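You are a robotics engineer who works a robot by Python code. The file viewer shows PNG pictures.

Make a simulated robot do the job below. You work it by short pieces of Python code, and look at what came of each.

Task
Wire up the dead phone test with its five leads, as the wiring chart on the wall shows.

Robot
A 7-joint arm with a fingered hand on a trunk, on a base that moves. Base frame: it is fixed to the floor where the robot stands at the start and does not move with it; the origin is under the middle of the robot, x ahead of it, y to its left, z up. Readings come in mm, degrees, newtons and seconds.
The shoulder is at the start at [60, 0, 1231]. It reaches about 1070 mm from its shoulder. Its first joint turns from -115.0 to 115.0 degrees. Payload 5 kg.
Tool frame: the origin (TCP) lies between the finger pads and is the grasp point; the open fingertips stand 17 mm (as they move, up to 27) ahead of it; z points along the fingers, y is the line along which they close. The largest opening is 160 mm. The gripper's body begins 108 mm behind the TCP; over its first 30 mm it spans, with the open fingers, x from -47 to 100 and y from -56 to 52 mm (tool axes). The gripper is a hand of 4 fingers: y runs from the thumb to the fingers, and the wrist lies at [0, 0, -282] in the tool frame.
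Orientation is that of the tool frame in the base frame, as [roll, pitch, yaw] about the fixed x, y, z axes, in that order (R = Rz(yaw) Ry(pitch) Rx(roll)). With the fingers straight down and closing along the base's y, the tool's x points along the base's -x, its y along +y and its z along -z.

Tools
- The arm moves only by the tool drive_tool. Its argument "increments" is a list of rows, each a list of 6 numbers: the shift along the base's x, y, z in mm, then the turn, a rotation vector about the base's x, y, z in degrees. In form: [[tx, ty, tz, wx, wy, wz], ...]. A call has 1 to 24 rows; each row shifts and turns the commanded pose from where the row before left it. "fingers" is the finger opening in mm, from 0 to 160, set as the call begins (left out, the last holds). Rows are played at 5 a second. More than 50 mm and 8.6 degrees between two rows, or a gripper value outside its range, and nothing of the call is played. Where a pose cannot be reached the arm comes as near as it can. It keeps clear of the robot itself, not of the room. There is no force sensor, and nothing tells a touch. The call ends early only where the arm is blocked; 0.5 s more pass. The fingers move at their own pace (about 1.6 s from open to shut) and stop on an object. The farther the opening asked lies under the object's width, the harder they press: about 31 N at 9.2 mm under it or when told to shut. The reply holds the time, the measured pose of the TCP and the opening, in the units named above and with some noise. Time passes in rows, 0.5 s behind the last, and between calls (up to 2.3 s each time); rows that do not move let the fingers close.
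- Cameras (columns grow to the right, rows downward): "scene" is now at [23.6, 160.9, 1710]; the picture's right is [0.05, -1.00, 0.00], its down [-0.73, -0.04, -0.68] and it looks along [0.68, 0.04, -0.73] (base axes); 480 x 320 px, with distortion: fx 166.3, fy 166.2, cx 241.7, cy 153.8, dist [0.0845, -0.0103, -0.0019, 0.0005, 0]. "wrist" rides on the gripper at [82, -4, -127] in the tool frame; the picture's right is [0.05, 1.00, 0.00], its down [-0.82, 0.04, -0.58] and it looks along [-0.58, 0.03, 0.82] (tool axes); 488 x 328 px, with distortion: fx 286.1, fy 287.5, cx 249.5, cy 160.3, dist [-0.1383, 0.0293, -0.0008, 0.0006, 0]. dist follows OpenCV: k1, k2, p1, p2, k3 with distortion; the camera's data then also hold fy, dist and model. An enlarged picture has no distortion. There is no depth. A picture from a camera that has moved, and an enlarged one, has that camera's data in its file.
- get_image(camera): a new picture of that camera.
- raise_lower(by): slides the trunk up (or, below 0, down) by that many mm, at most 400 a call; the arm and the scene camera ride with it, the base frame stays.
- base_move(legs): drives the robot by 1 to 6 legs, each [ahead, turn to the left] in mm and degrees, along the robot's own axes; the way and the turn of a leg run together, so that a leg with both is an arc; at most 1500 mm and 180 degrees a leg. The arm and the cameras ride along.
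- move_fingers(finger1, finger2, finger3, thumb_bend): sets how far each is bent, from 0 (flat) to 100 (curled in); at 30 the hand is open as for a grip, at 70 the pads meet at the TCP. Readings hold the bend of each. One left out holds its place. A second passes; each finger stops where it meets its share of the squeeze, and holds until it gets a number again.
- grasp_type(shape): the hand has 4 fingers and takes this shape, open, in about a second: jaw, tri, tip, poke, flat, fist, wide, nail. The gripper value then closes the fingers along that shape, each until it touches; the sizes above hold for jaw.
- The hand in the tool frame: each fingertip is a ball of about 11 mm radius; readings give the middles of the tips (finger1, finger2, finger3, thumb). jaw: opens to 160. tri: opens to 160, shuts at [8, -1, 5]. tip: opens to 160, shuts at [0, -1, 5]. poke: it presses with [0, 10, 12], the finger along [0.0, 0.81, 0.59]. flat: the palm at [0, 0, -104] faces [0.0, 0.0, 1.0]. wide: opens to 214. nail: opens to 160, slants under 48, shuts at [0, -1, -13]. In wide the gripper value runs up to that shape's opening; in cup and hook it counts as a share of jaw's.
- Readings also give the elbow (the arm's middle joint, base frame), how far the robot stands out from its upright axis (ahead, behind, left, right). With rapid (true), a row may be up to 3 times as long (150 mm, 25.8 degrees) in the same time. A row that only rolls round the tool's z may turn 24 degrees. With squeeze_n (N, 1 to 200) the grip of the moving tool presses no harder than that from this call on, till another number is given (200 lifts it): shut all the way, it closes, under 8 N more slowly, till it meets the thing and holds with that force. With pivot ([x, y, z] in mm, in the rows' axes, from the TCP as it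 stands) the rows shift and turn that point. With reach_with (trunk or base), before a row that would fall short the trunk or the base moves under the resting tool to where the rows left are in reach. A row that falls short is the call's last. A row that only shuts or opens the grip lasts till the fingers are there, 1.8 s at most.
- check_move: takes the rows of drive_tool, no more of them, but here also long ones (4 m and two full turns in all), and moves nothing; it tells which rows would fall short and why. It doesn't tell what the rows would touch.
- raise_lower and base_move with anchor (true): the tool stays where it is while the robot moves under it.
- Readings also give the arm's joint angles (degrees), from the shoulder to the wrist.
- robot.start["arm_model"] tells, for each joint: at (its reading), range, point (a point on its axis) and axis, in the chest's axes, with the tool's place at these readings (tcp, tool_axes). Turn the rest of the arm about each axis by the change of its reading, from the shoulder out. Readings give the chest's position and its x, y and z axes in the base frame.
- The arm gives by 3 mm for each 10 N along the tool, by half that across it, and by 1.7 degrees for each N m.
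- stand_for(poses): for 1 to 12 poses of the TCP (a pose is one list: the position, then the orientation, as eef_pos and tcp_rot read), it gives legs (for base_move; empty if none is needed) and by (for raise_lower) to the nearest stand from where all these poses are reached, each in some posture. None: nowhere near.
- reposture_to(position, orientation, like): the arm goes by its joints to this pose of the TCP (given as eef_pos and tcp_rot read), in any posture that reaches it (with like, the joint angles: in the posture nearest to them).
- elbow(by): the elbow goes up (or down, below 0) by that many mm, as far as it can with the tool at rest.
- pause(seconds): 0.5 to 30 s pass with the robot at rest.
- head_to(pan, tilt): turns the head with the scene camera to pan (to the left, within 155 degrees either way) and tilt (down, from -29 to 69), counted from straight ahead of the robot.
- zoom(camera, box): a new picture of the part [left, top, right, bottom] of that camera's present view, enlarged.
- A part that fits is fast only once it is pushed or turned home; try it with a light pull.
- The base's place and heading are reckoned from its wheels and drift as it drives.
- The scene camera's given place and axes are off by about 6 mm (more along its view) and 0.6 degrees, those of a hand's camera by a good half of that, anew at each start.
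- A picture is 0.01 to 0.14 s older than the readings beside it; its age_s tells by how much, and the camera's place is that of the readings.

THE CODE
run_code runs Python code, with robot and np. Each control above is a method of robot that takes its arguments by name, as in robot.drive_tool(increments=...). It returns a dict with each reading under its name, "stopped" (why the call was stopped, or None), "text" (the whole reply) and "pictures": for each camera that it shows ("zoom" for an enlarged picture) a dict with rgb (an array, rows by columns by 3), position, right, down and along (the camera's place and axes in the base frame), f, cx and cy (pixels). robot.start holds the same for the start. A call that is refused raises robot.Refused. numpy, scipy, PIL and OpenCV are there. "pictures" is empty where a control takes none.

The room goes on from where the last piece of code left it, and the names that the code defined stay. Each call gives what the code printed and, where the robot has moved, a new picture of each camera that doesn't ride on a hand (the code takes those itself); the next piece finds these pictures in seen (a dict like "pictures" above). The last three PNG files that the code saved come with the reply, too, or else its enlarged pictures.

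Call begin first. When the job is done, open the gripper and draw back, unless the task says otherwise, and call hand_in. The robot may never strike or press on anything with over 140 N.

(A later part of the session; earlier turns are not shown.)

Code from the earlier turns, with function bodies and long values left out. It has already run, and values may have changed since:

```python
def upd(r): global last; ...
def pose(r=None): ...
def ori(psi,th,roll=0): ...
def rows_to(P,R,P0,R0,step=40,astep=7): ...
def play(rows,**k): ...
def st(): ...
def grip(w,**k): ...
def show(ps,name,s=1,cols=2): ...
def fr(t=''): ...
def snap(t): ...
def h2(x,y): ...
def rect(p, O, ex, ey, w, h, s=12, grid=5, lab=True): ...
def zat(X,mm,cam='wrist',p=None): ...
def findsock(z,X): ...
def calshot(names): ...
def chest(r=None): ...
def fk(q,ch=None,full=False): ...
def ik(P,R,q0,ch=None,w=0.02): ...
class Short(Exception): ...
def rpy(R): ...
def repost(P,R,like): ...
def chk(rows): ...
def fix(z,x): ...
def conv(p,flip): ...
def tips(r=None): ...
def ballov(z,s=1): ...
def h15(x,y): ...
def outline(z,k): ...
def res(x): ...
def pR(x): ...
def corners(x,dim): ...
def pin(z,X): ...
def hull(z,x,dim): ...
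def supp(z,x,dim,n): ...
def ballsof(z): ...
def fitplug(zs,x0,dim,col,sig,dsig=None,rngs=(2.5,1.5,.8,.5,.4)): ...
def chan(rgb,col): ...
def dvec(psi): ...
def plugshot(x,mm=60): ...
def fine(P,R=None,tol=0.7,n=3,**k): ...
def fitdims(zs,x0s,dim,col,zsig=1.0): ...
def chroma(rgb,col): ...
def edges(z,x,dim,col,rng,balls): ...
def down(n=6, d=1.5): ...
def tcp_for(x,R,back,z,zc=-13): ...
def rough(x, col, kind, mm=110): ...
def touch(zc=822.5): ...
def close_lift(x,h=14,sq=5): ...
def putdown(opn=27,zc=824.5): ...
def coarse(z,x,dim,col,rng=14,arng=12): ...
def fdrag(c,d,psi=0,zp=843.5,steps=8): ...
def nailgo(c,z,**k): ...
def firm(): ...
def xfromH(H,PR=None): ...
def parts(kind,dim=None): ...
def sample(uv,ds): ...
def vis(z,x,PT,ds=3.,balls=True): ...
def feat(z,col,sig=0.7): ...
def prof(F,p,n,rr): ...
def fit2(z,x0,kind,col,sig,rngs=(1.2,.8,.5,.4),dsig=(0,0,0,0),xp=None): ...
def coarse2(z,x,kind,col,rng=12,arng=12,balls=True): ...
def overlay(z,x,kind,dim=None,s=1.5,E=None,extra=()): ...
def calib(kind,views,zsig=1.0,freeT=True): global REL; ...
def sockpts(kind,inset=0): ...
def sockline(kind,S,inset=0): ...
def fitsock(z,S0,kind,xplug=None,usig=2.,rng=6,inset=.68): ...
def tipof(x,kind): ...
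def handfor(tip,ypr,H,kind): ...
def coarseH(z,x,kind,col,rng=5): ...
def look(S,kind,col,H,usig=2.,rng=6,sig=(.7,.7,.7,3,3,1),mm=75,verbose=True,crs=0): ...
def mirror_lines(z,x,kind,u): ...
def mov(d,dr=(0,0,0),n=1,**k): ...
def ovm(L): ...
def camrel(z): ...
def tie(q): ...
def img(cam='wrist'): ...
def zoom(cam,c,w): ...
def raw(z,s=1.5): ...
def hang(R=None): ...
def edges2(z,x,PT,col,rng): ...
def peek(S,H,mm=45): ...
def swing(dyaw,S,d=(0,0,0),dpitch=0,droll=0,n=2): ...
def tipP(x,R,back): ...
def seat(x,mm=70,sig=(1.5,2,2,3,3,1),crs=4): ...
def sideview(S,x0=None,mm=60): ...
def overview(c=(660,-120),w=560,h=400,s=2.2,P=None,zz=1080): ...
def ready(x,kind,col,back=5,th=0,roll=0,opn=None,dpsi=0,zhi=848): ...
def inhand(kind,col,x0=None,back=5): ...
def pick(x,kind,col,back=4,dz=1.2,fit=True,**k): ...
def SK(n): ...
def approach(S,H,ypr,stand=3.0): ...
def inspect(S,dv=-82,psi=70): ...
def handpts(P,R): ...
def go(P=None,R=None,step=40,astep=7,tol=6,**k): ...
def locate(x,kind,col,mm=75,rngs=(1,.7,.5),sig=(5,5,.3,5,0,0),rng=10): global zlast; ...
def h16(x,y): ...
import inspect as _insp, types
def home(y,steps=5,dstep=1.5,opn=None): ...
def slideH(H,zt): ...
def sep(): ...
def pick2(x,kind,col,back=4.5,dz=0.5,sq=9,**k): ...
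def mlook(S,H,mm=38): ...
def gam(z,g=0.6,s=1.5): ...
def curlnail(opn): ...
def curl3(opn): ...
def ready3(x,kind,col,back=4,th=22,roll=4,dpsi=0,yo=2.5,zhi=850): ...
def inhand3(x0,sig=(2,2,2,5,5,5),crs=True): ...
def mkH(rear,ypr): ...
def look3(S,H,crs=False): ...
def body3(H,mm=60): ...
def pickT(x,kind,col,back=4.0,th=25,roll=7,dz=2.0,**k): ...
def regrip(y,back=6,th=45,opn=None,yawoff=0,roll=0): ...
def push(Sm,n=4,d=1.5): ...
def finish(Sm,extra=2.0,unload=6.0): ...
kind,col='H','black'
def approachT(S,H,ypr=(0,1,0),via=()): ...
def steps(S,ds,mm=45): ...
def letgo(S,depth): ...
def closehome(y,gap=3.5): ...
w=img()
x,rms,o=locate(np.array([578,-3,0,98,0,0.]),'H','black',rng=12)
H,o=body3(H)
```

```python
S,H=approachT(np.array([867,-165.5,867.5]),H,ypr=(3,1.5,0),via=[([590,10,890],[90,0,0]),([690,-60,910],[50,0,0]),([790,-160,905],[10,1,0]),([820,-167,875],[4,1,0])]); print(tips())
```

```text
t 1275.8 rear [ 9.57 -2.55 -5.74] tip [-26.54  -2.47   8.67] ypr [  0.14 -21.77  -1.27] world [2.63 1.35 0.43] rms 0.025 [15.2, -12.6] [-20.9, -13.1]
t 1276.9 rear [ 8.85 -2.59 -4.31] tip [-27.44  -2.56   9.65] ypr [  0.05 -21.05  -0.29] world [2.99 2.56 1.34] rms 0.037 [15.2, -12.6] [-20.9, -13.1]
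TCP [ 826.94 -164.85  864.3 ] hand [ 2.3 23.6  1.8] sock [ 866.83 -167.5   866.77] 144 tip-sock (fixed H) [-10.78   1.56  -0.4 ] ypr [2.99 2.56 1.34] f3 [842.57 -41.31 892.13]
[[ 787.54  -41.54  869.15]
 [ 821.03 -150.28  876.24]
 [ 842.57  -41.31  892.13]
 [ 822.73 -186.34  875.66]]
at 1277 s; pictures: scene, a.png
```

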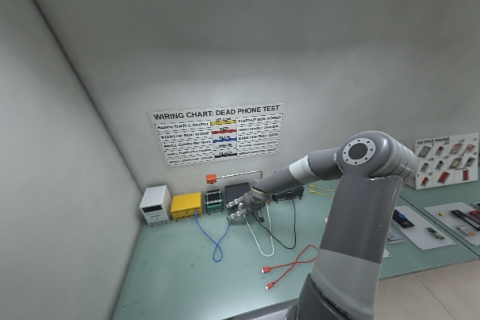

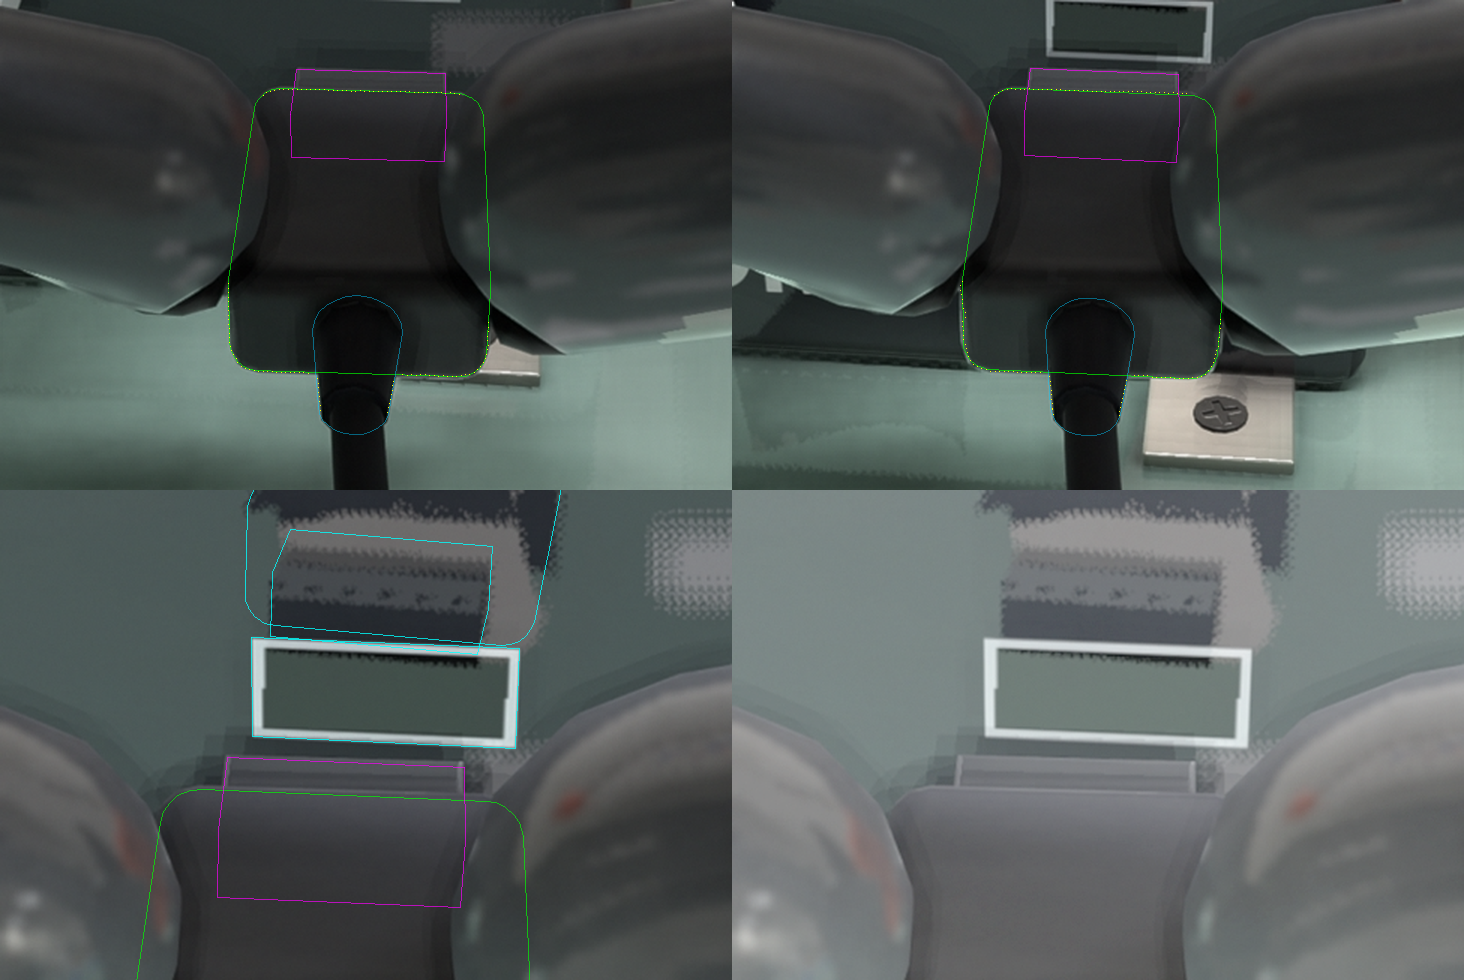

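```python
swing(0.6,tipof(xfromH(H),kind),d=[7.3,-1.5,0.55],dpitch=-0.5,n=2); S_,z2,oo=mlook(S,H,36); show([oo[0],gam(z2)],'a.png',s=1.2)
```

```text
TCP [ 834.03 -166.36  864.5 ] hand [ 2.7 23.1  1.9] sock [ 866.78 -167.46  865.63] 79 tip-sock (fixed H) [-3.62  0.23  0.68] ypr [3.43 2.06 1.44] f3 [848.96 -42.74 892.35]
at 1278 s; pictures: scene, a.png
```

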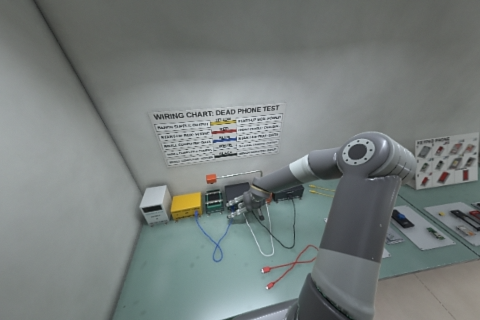

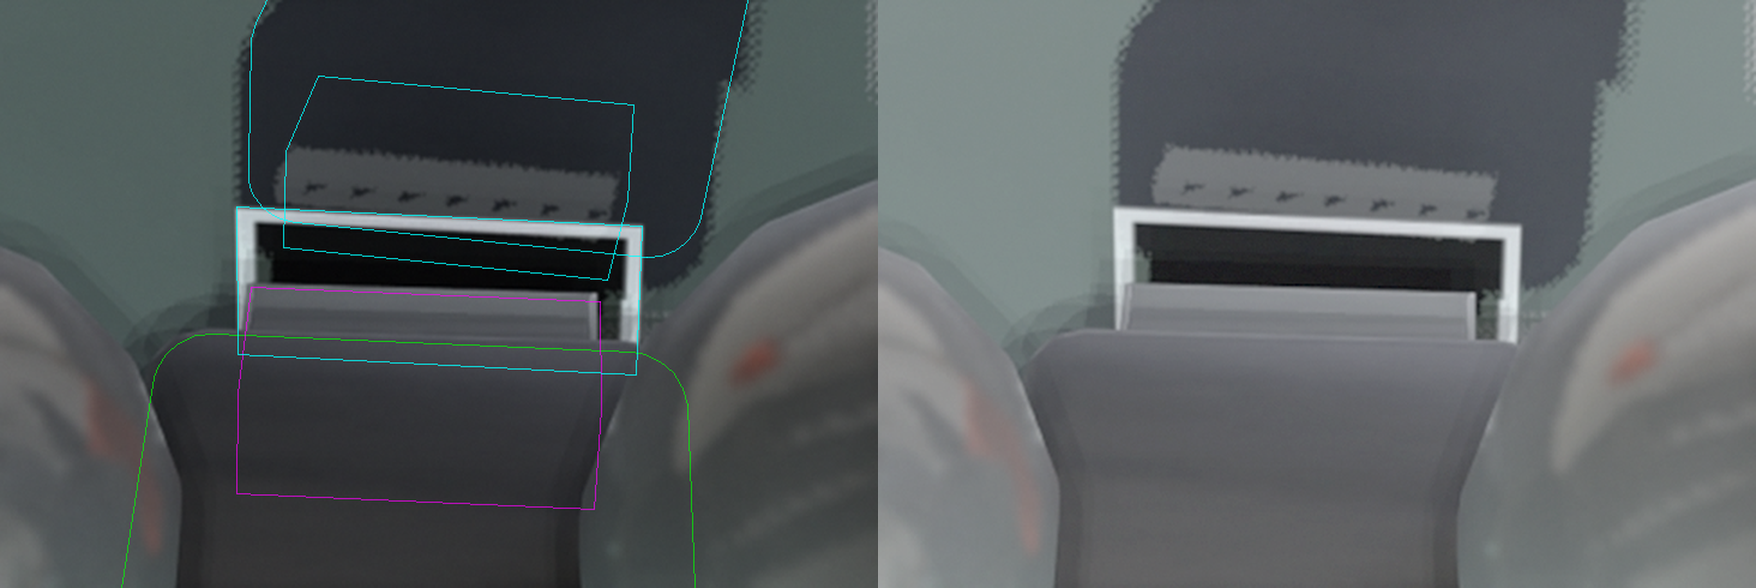

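```python
steps(S,([0.5,-0.25,0.6],[1.3,0,0],[1.5,0,0],[1.5,0.1,0]))
```

```text
[ 835.07 -166.08  865.7 ] [ 2.7 23.1  1.9] sep 36.1 dz -0.5
[ 836.11 -165.79  865.8 ] [ 2.7 23.1  1.9] sep 36.1 dz -0.5
[ 836.9  -164.69  866.2 ] [ 2.7 23.1  1.9] sep 36.1 dz -0.5
[ 837.66 -165.26  866.3 ] [ 2.7 23.1  1.9] sep 36.1 dz -0.5
at 1280 s; pictures: scene, a.png
```

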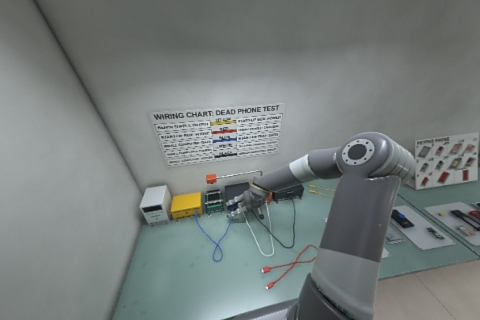

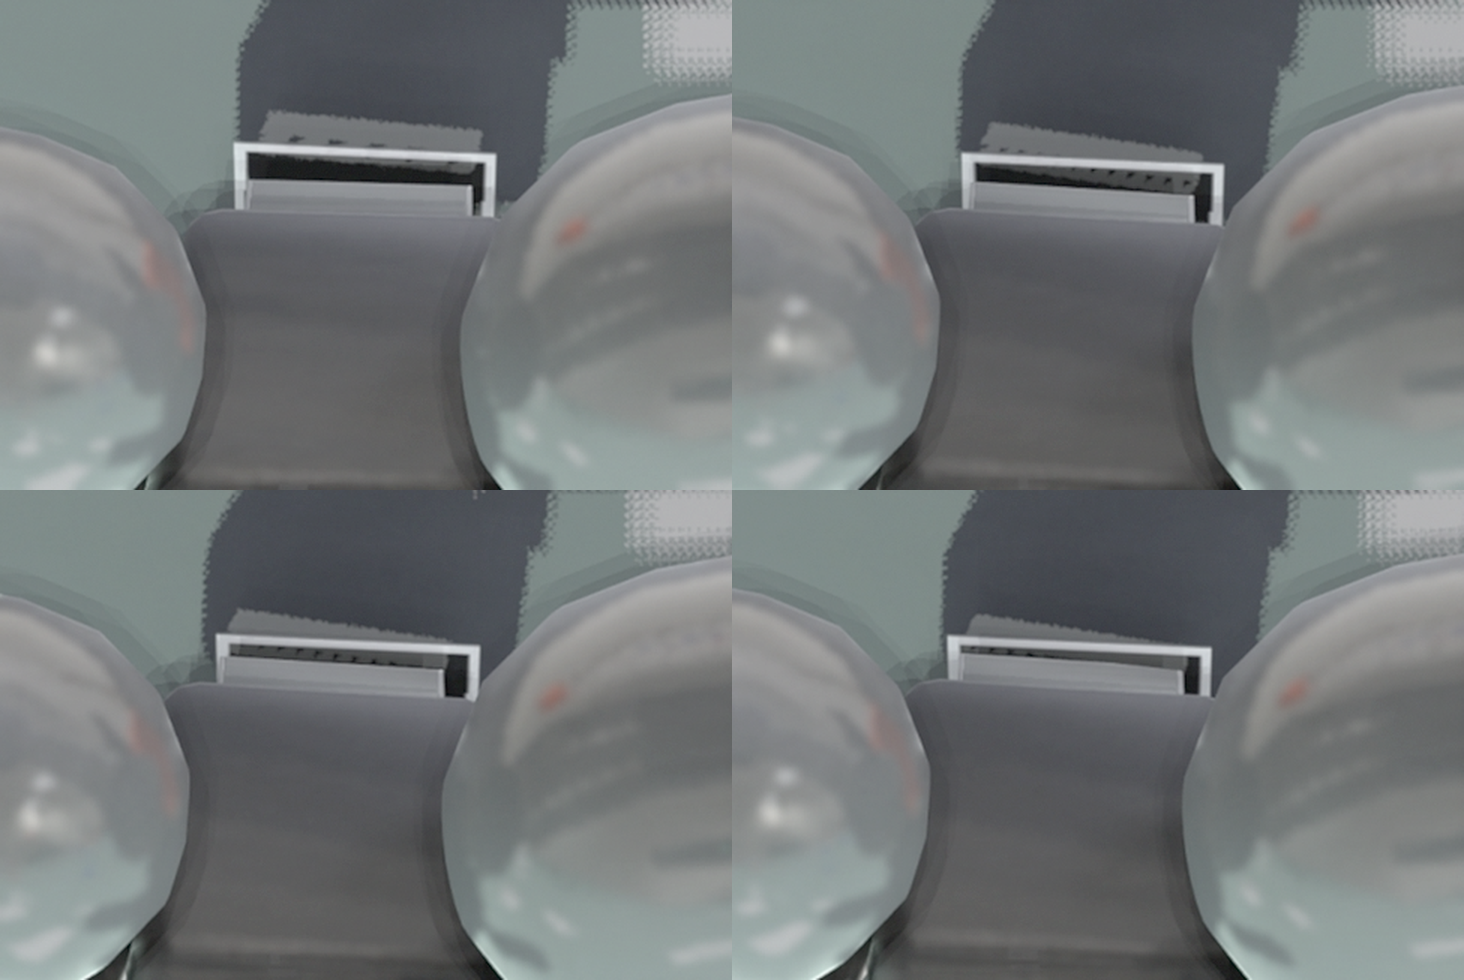

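```python
steps(S,([0.8,-0.7,0],[1.3,0,0],[1.3,0,0]))
```

```text
[ 837.76 -165.29  866.1 ] [ 2.7 23.1  1.9] sep 36.1 dz -0.5
[ 837.95 -165.35  866.4 ] [ 2.7 23.1  1.9] sep 36.1 dz -0.5
[ 838.07 -165.29  866.5 ] [ 2.8 23.1  1.9] sep 36.1 dz -0.5
at 1281 s; pictures: scene, a.png
```

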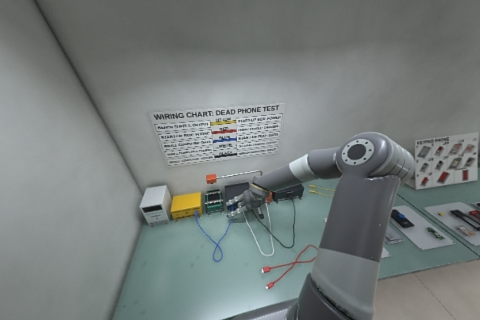

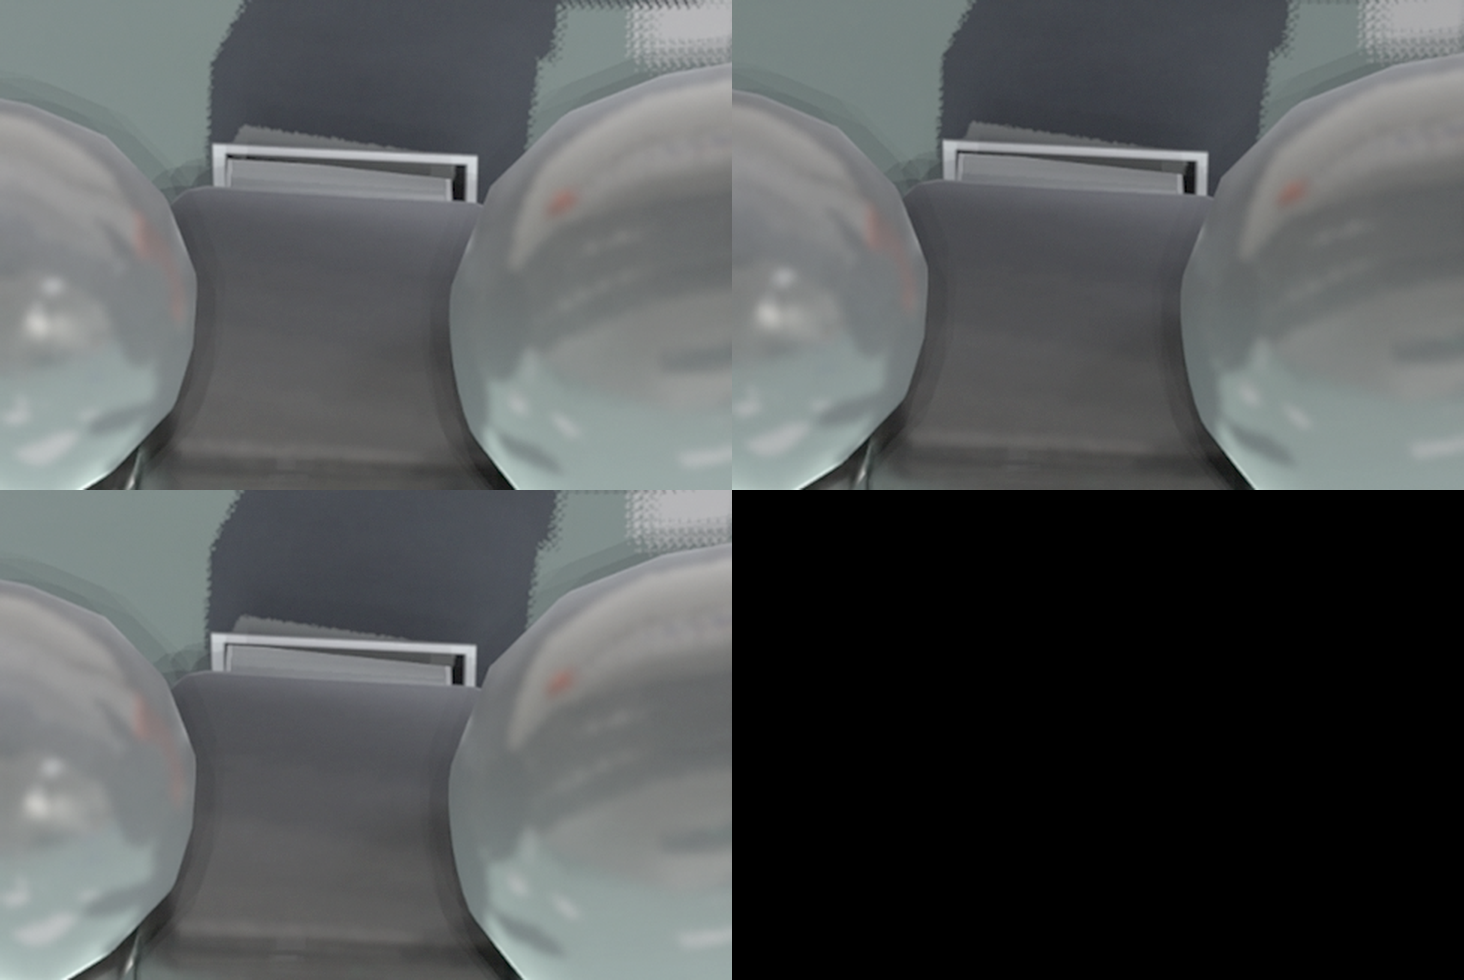

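```python
st(); print(hang(),sep()); print(tips())
S2,z2,oo=mlook(S,H,44)
show([oo[0],gam(z2),raw(img()),gam(zat(S-[3,0,0],26))],'a.png')
```

```text
P [ 838.07 -165.29  866.5 ] z [ 0.39  0.05 -0.92] y [-0.06  1.    0.03] w 133.4 q [50.5, 42.3, 52.6, 124.1, -92.0, 28.4, -34.2] elb [ 496.52 -333.48 1404.3 ] chest [ 234.85 -138.3  1137.6 ]
[ 2.8 23.1  1.9] sep 36.1 dz -0.5
[[ 797.56  -42.36  871.85]
 [ 832.13 -150.79  878.51]
 [ 852.77  -40.75  895.05]
 [ 834.16 -186.83  877.87]]
TCP [ 838.07 -165.29  866.5 ] hand [ 2.8 23.1  1.9] sock [ 866.77 -165.53  868.94] 76 tip-sock (fixed H) [ 0.43 -0.58 -0.63] ypr [3.53 2.06 1.44] f3 [852.77 -40.75 895.05]
at 1281 s; pictures: a.png
```

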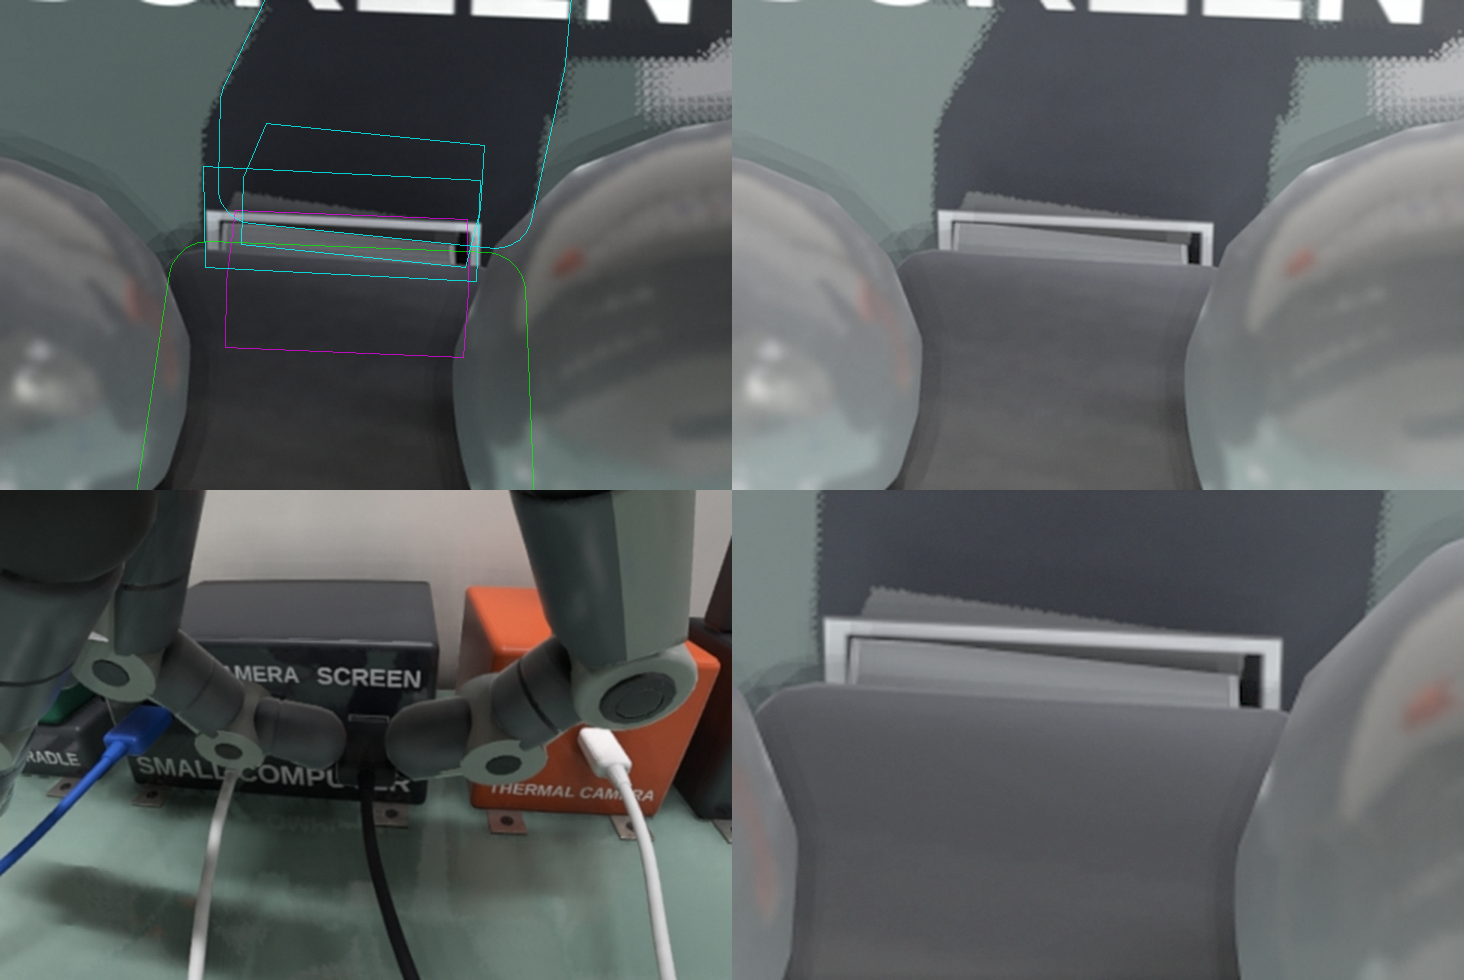

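```python
ims=[]
mov([-3,0,0],n=2); print(pose()[0],hang(),sep()); ims.append(gam(zat(S-[3,0,0],30)))
t=tipof(xfromH(H),kind)
swing(-1.3,t,d=[0,-0.5,-0.3],droll=-2.2,n=2); print(pose()[0],hang(),sep()); ims.append(gam(zat(S-[3,0,0],30)))
S2,z2,oo=mlook(S,H,44)
show(ims+[oo[0],gam(z2)],'a.png')
```

```text
[ 837.98 -165.26  866.5 ] [ 2.7 23.   2. ] sep 36.1 dz -0.5
[ 838.61 -165.89  867.4 ] [ 2.2 23.  -0.8] sep 36.1 dz -0.5
TCP [ 838.61 -165.89  867.4 ] hand [ 2.2 23.  -0.8] sock [ 866.85 -167.02  868.08] 19 tip-sock (fixed H) [ 0.86 -0.45  1.19] ypr [ 1.96  1.95 -1.04] f3 [856.92 -40.71 890.53]
at 1282 s; pictures: scene, a.png
```

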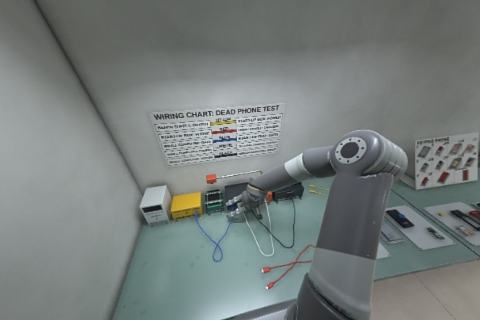

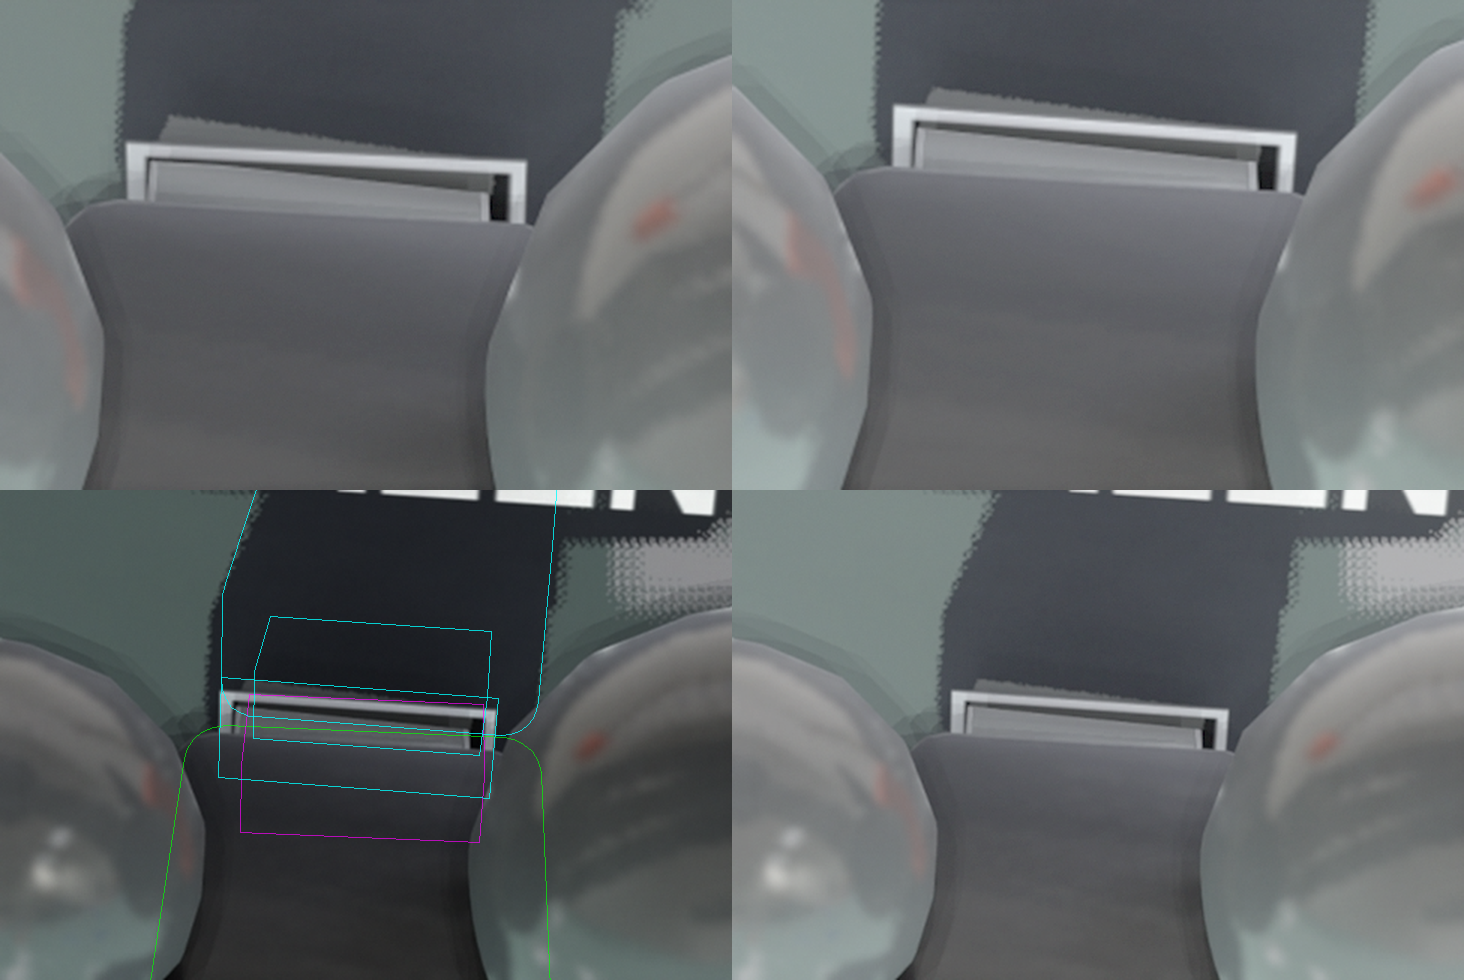

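```python
ims=[]
for d in ([-1.5,0,0],[0,-0.8,-0.5],[0,0,0]):
    mov(d); print(pose()[0],hang(),sep()); ims.append(gam(zat(S-[3,0,0],30)))
show(ims,'a.png')
```

```text
[ 838.55 -166.08  867.6 ] [ 2.5 23.  -0.8] sep 36.1 dz -0.5
[ 838.61 -166.2   867.3 ] [ 2.5 23.  -0.7] sep 36.1 dz -0.5
[ 838.58 -166.3   867.2 ] [ 2.6 22.9 -0.8] sep 35.0 dz -0.6
at 1284 s; pictures: scene, a.png
```

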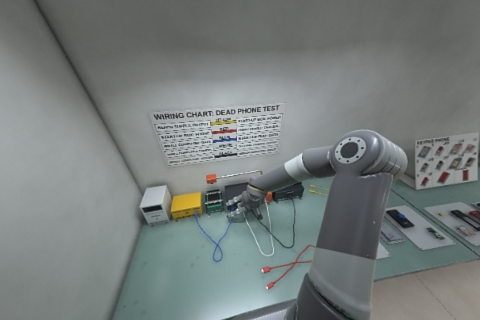

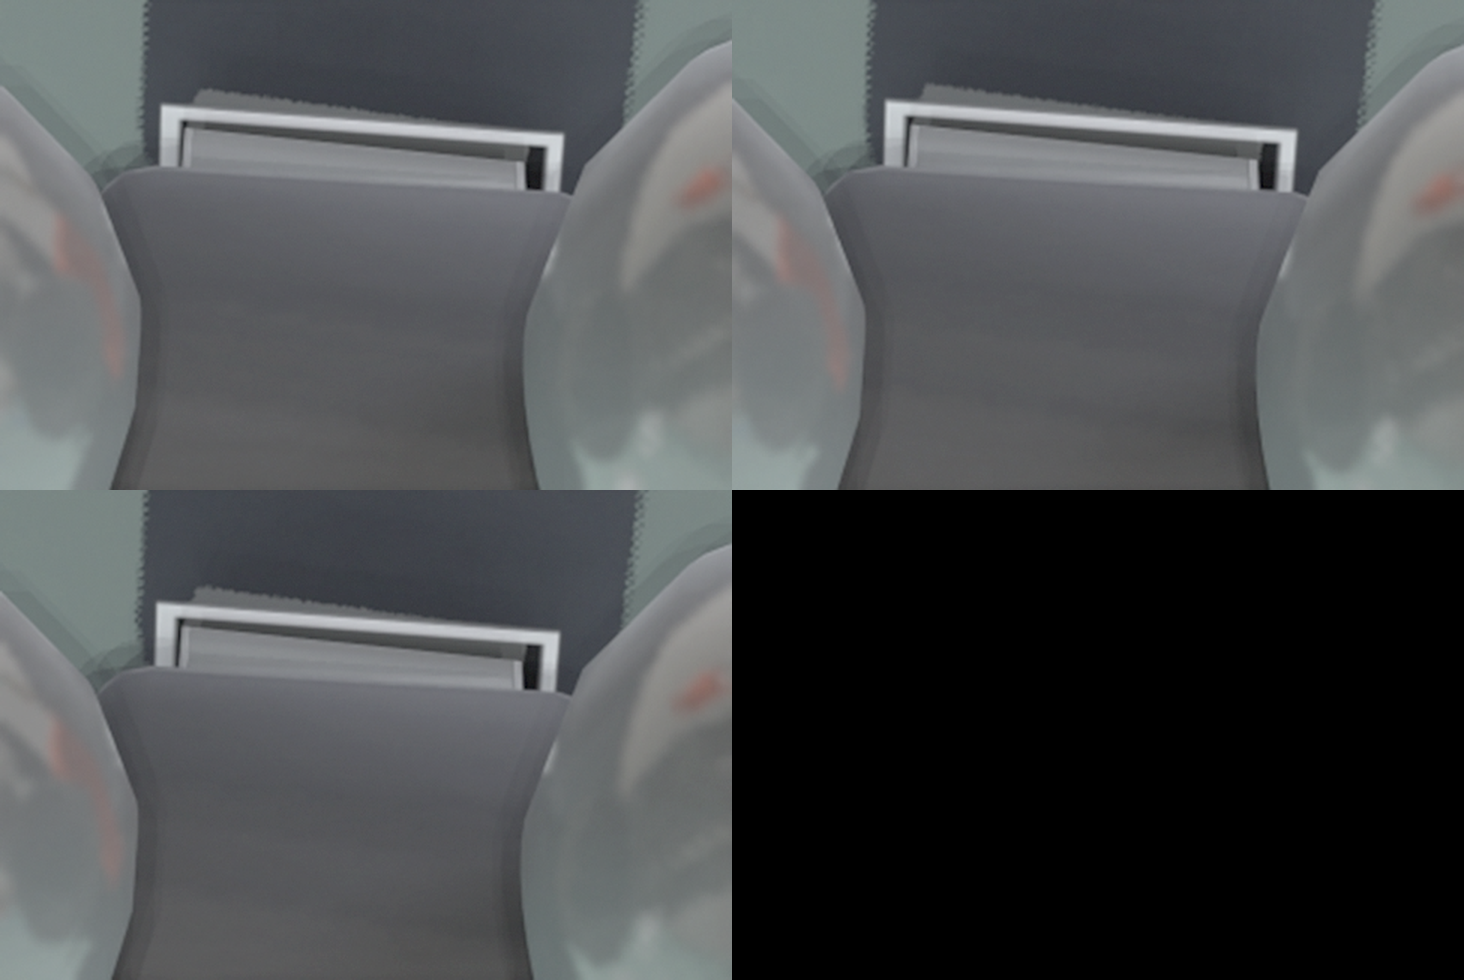

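```python
ims=[]
for d in ([2,-0.3,0],[1.5,0,0],[1.5,0,0],[1,0,0]):
    mov(d); print(pose()[0],hang(),sep()); ims.append(gam(zat(S-[3,0,0],30)))
show(ims,'a.png')
```

```text
[ 838.64 -166.43  867.4 ] [ 2.5 22.9 -0.7] sep 35.0 dz -0.6
[ 838.86 -166.39  867.2 ] [ 2.4 22.9 -0.7] sep 35.0 dz -0.6
[ 839.34 -165.92  866.9 ] [ 2.3 22.8 -0.7] sep 35.0 dz -0.6
[ 839.62 -166.01  866.7 ] [ 2.3 22.8 -0.7] sep 35.0 dz -0.6
at 1286 s; pictures: scene, a.png
```

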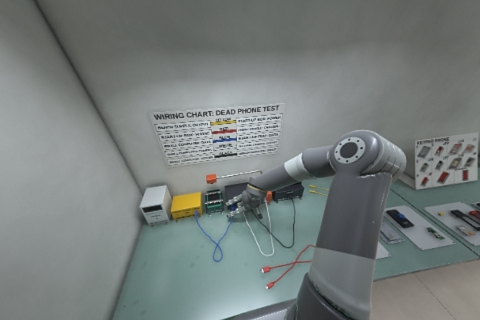

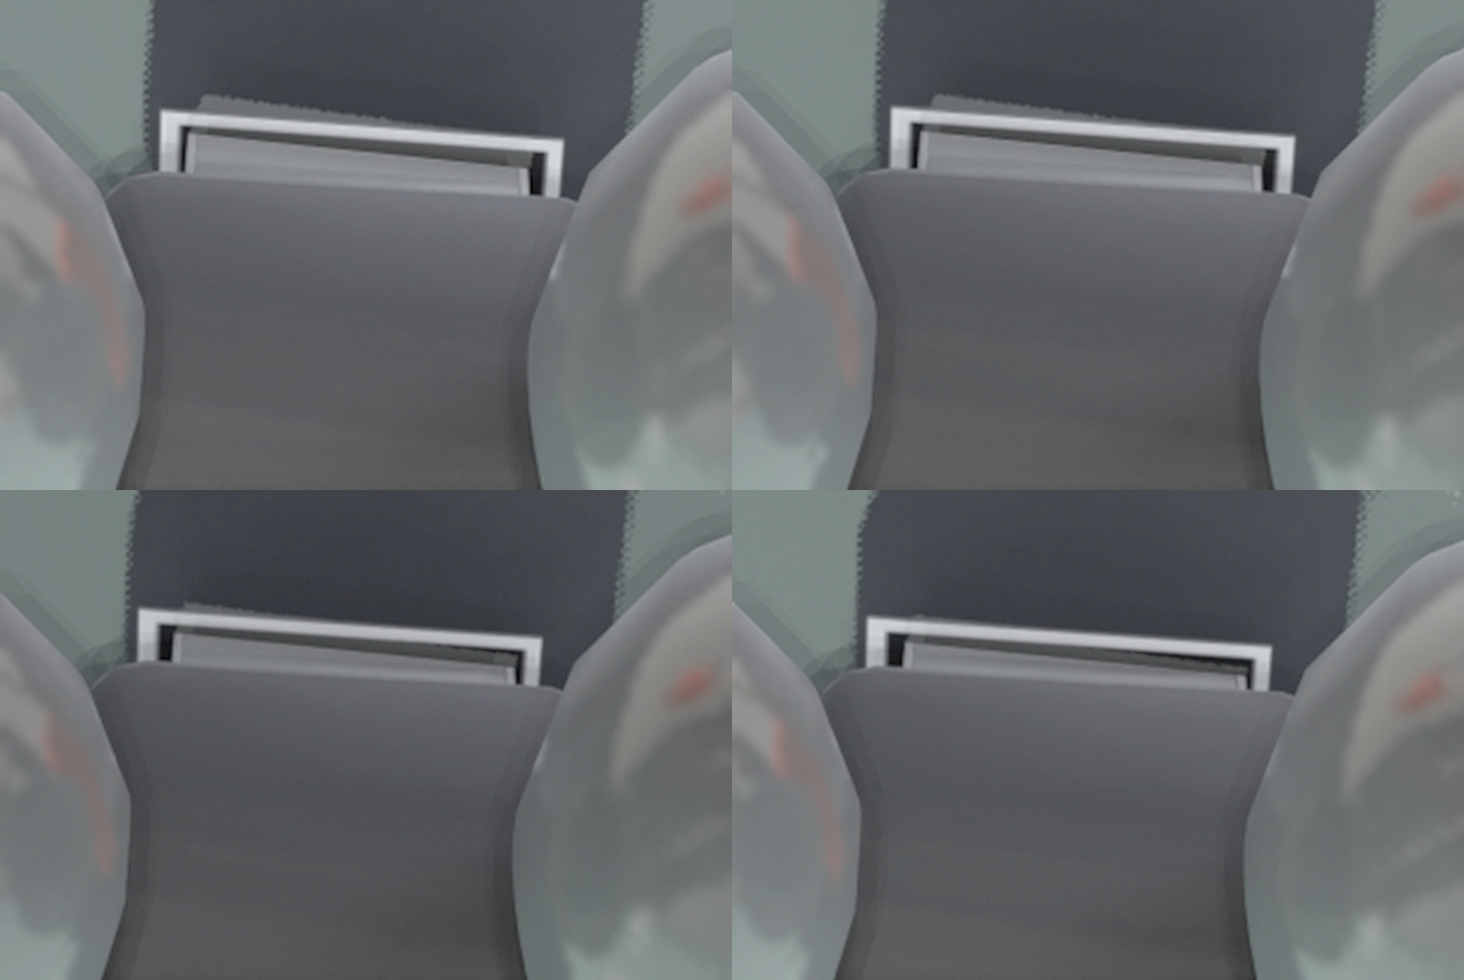

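```python
ims=[]
for d in ([1.0,0.2,0],[1.0,0,0]):
    mov(d); print(pose()[0],hang(),sep()); ims.append(gam(zat(S-[3,0,0],30)))
ims.append(raw(img())); print(tips())
show(ims,'a.png')
```

```text
[ 839.81 -166.08  866.9 ] [ 2.5 22.8 -0.9] sep 35.0 dz -0.6
[ 840.73 -165.85  868.1 ] [ 2.3 22.6 -0.8] sep 35.0 dz -0.6
[[ 803.57  -41.76  868.31]
 [ 835.26 -150.69  879.5 ]
 [ 858.98  -40.64  891.07]
 [ 836.62 -185.65  880.66]]
at 1287 s; pictures: scene, a.png
```

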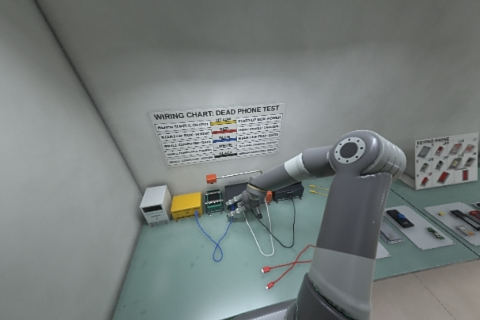

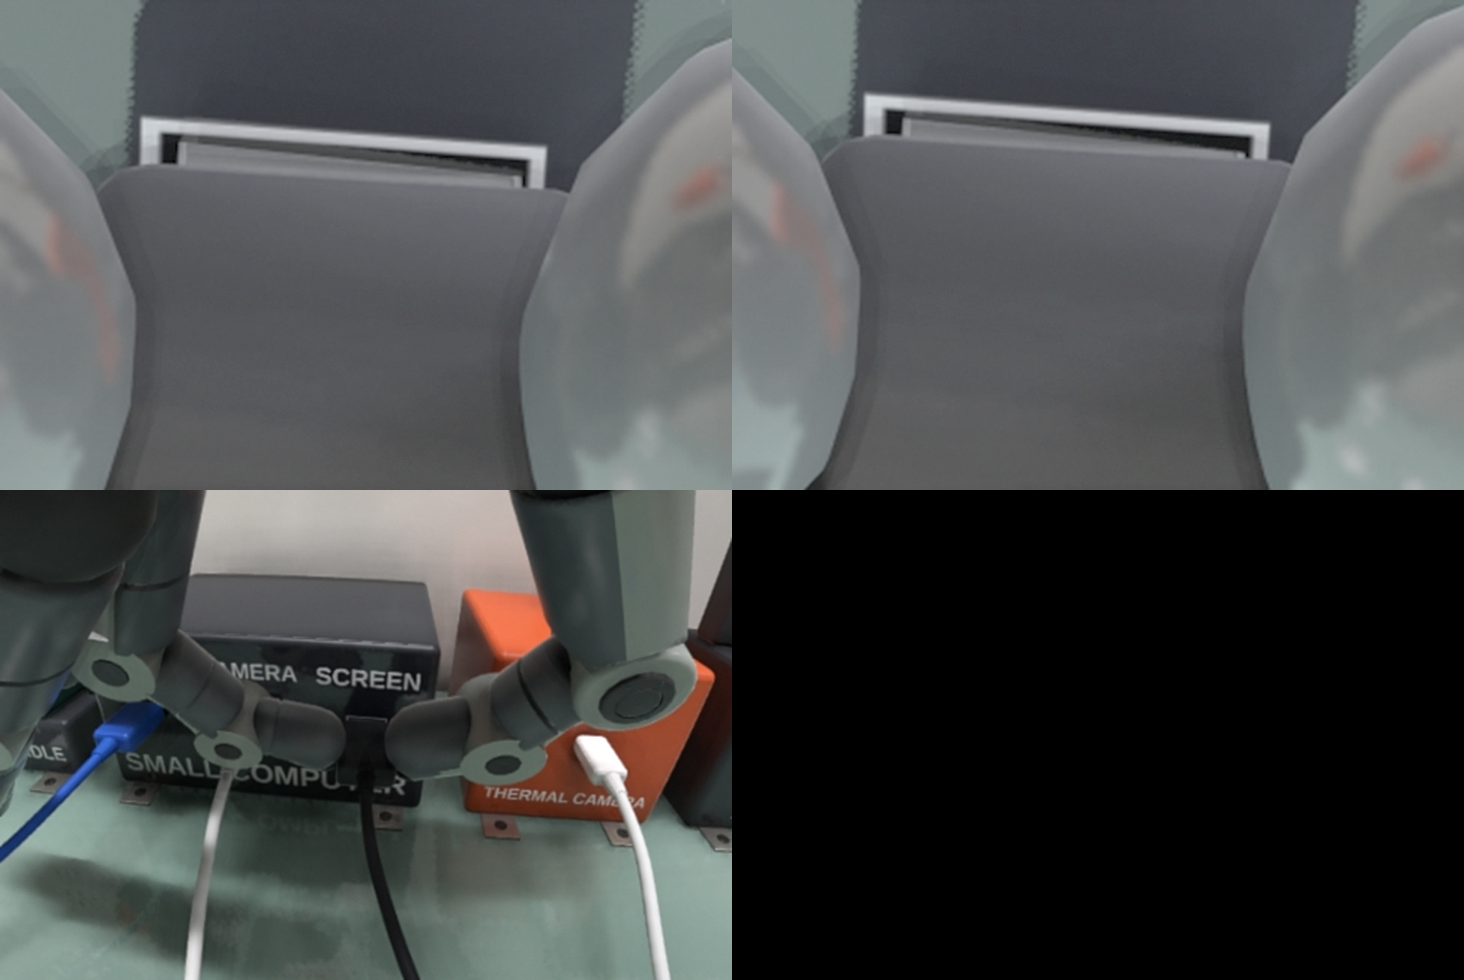

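```python
mov([-3.0,0,0],n=2); print(pose()[0])
y=letgo(S,4.2)
show([raw(img())],'a.png')
```

```text
[ 840.7  -165.63  868.1 ]
plug [ 829.67 -169.48  867.87    3.13    0.99   -0.35] rms 0.045 balls mid in plug frame [-11.51   0.48  33.12]
at 1292 s; pictures: scene, b.png, a.png
```

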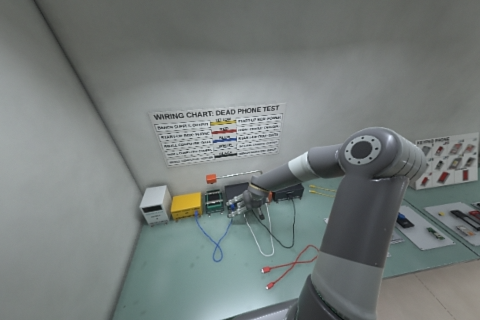

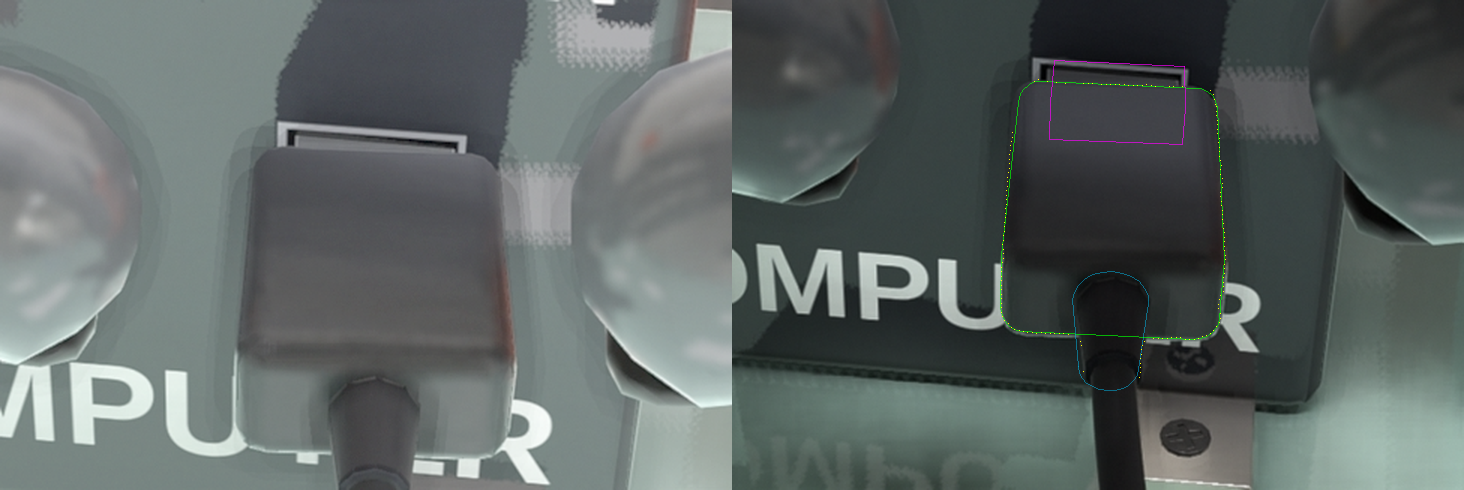

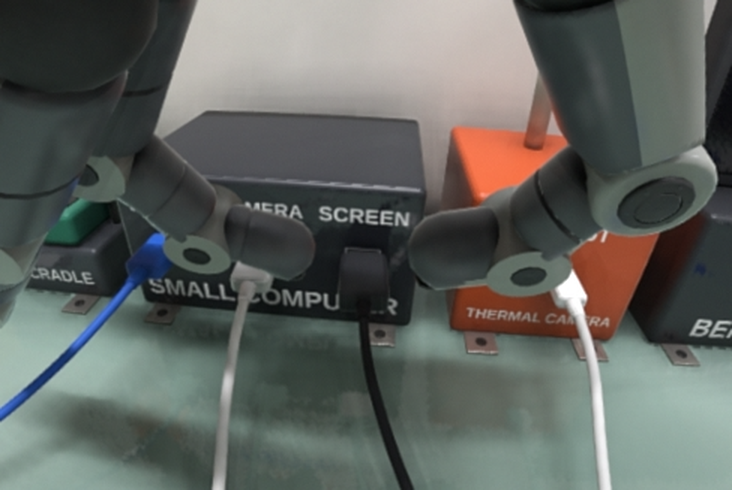

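```python
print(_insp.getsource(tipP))
y=regrip(y,opn=28)
```

```text
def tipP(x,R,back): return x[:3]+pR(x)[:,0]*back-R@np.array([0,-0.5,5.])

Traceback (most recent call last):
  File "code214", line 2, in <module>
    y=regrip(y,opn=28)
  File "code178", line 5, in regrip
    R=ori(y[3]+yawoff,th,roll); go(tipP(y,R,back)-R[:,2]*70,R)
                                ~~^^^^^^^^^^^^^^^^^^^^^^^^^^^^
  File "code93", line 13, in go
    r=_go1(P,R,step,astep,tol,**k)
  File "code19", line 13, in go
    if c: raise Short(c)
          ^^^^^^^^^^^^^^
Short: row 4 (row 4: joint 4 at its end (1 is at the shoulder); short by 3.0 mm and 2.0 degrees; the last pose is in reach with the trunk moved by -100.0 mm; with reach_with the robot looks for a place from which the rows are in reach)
at 1292 s; pictures: scene
```

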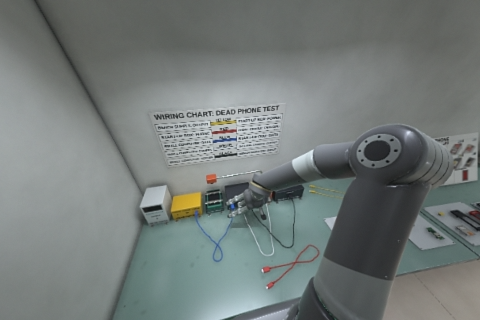

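```python
st()
upd(robot.base_move(legs=[[-110,0]],anchor=True)); st()
y2,o=seat(y,crs=4); show([o,raw(img())],'a.png')
```

```text
P [ 805.88 -168.91  912.5 ] z [ 0.39  0.   -0.92] y [-0.03  1.   -0.01] w 29.6 q [56.4, 33.0, 59.5, 130.1, -84.6, 29.7, -37.1] elb [ 450.84 -305.74 1452.  ] chest [ 236.59 -138.46 1136.9 ]
P [ 801.23 -166.73  914.1 ] z [ 0.39  0.   -0.92] y [-0.04  1.   -0.01] w 29.6 q [46.6, 44.8, 55.7, 110.2, -80.2, 40.0, -52.3] elb [ 406.39 -325.31 1398.  ] chest [ 122.75 -138.84 1135.8 ]
plug [ 827.23 -168.69  867.93    3.37    0.53   -1.72] rms 0.053 balls mid in plug frame [-30.17   0.7   58.58]
at 1295 s; pictures: scene, a.png
```

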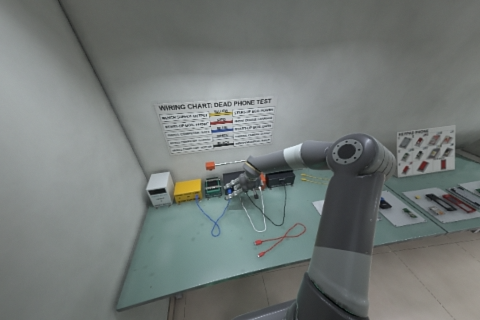

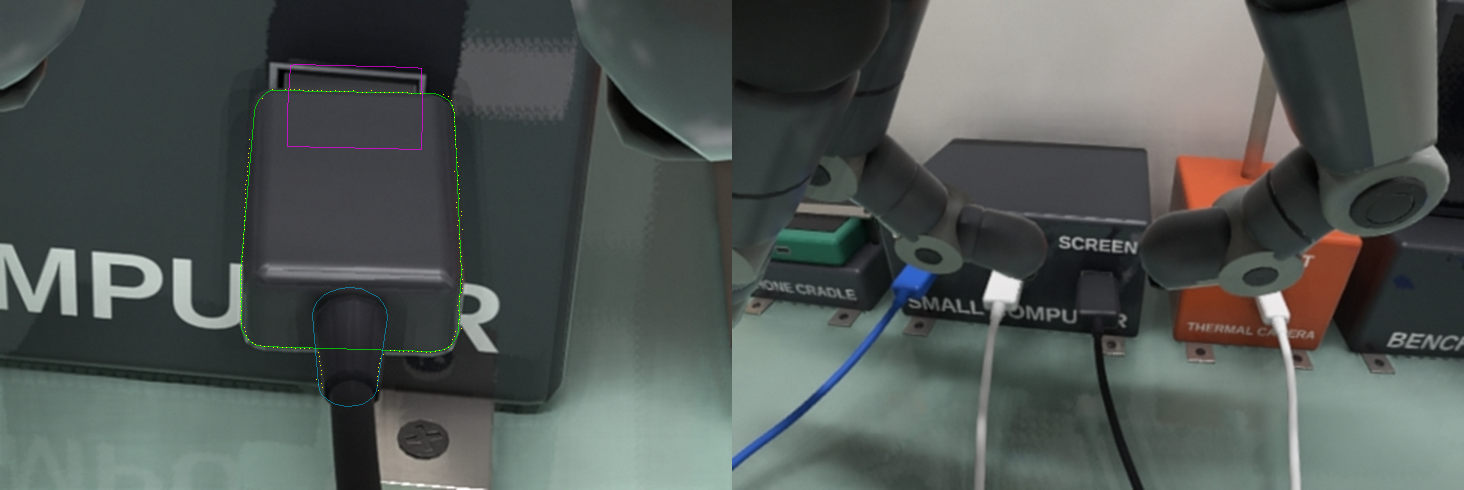

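```python
y=y2.copy(); y[5]=0
y=regrip(y,opn=28); st(); print(tips())
```

```text
plug [ 828.84 -169.82  865.12    6.69    2.38    1.15] rms 0.026 balls mid in plug frame [-12.45   4.93  22.51]
plug [ 826.82 -170.13  864.03    4.82    7.07    0.3 ] rms 0.066 balls mid in plug frame [ 0.2  -0.79  6.29]
plug [ 828.38 -170.48  865.23    7.16    3.82    0.67] rms 0.031 balls mid in plug frame [ 3.64 -1.9  -0.05]
plug [ 829.05 -169.73  864.44    8.95    1.1     1.45] rms 0.032 balls mid in plug frame [ 6.36 -1.21  0.56]
P [ 831.85 -168.8   869.  ] z [ 0.7   0.05 -0.71] y [-0.06  1.    0.  ] w 28.2 q [53.0, 58.1, 56.5, 120.2, -151.1, 39.0, 2.1] elb [ 412.28 -389.34 1325.3 ] chest [ 123.67 -137.04 1137.1 ]
[[ 792.17  -46.07  858.61]
 [ 834.7  -144.25  864.34]
 [ 835.38  -43.53  901.03]
 [ 836.34 -195.65  865.85]]
at 1305 s; pictures: scene, a.png
```

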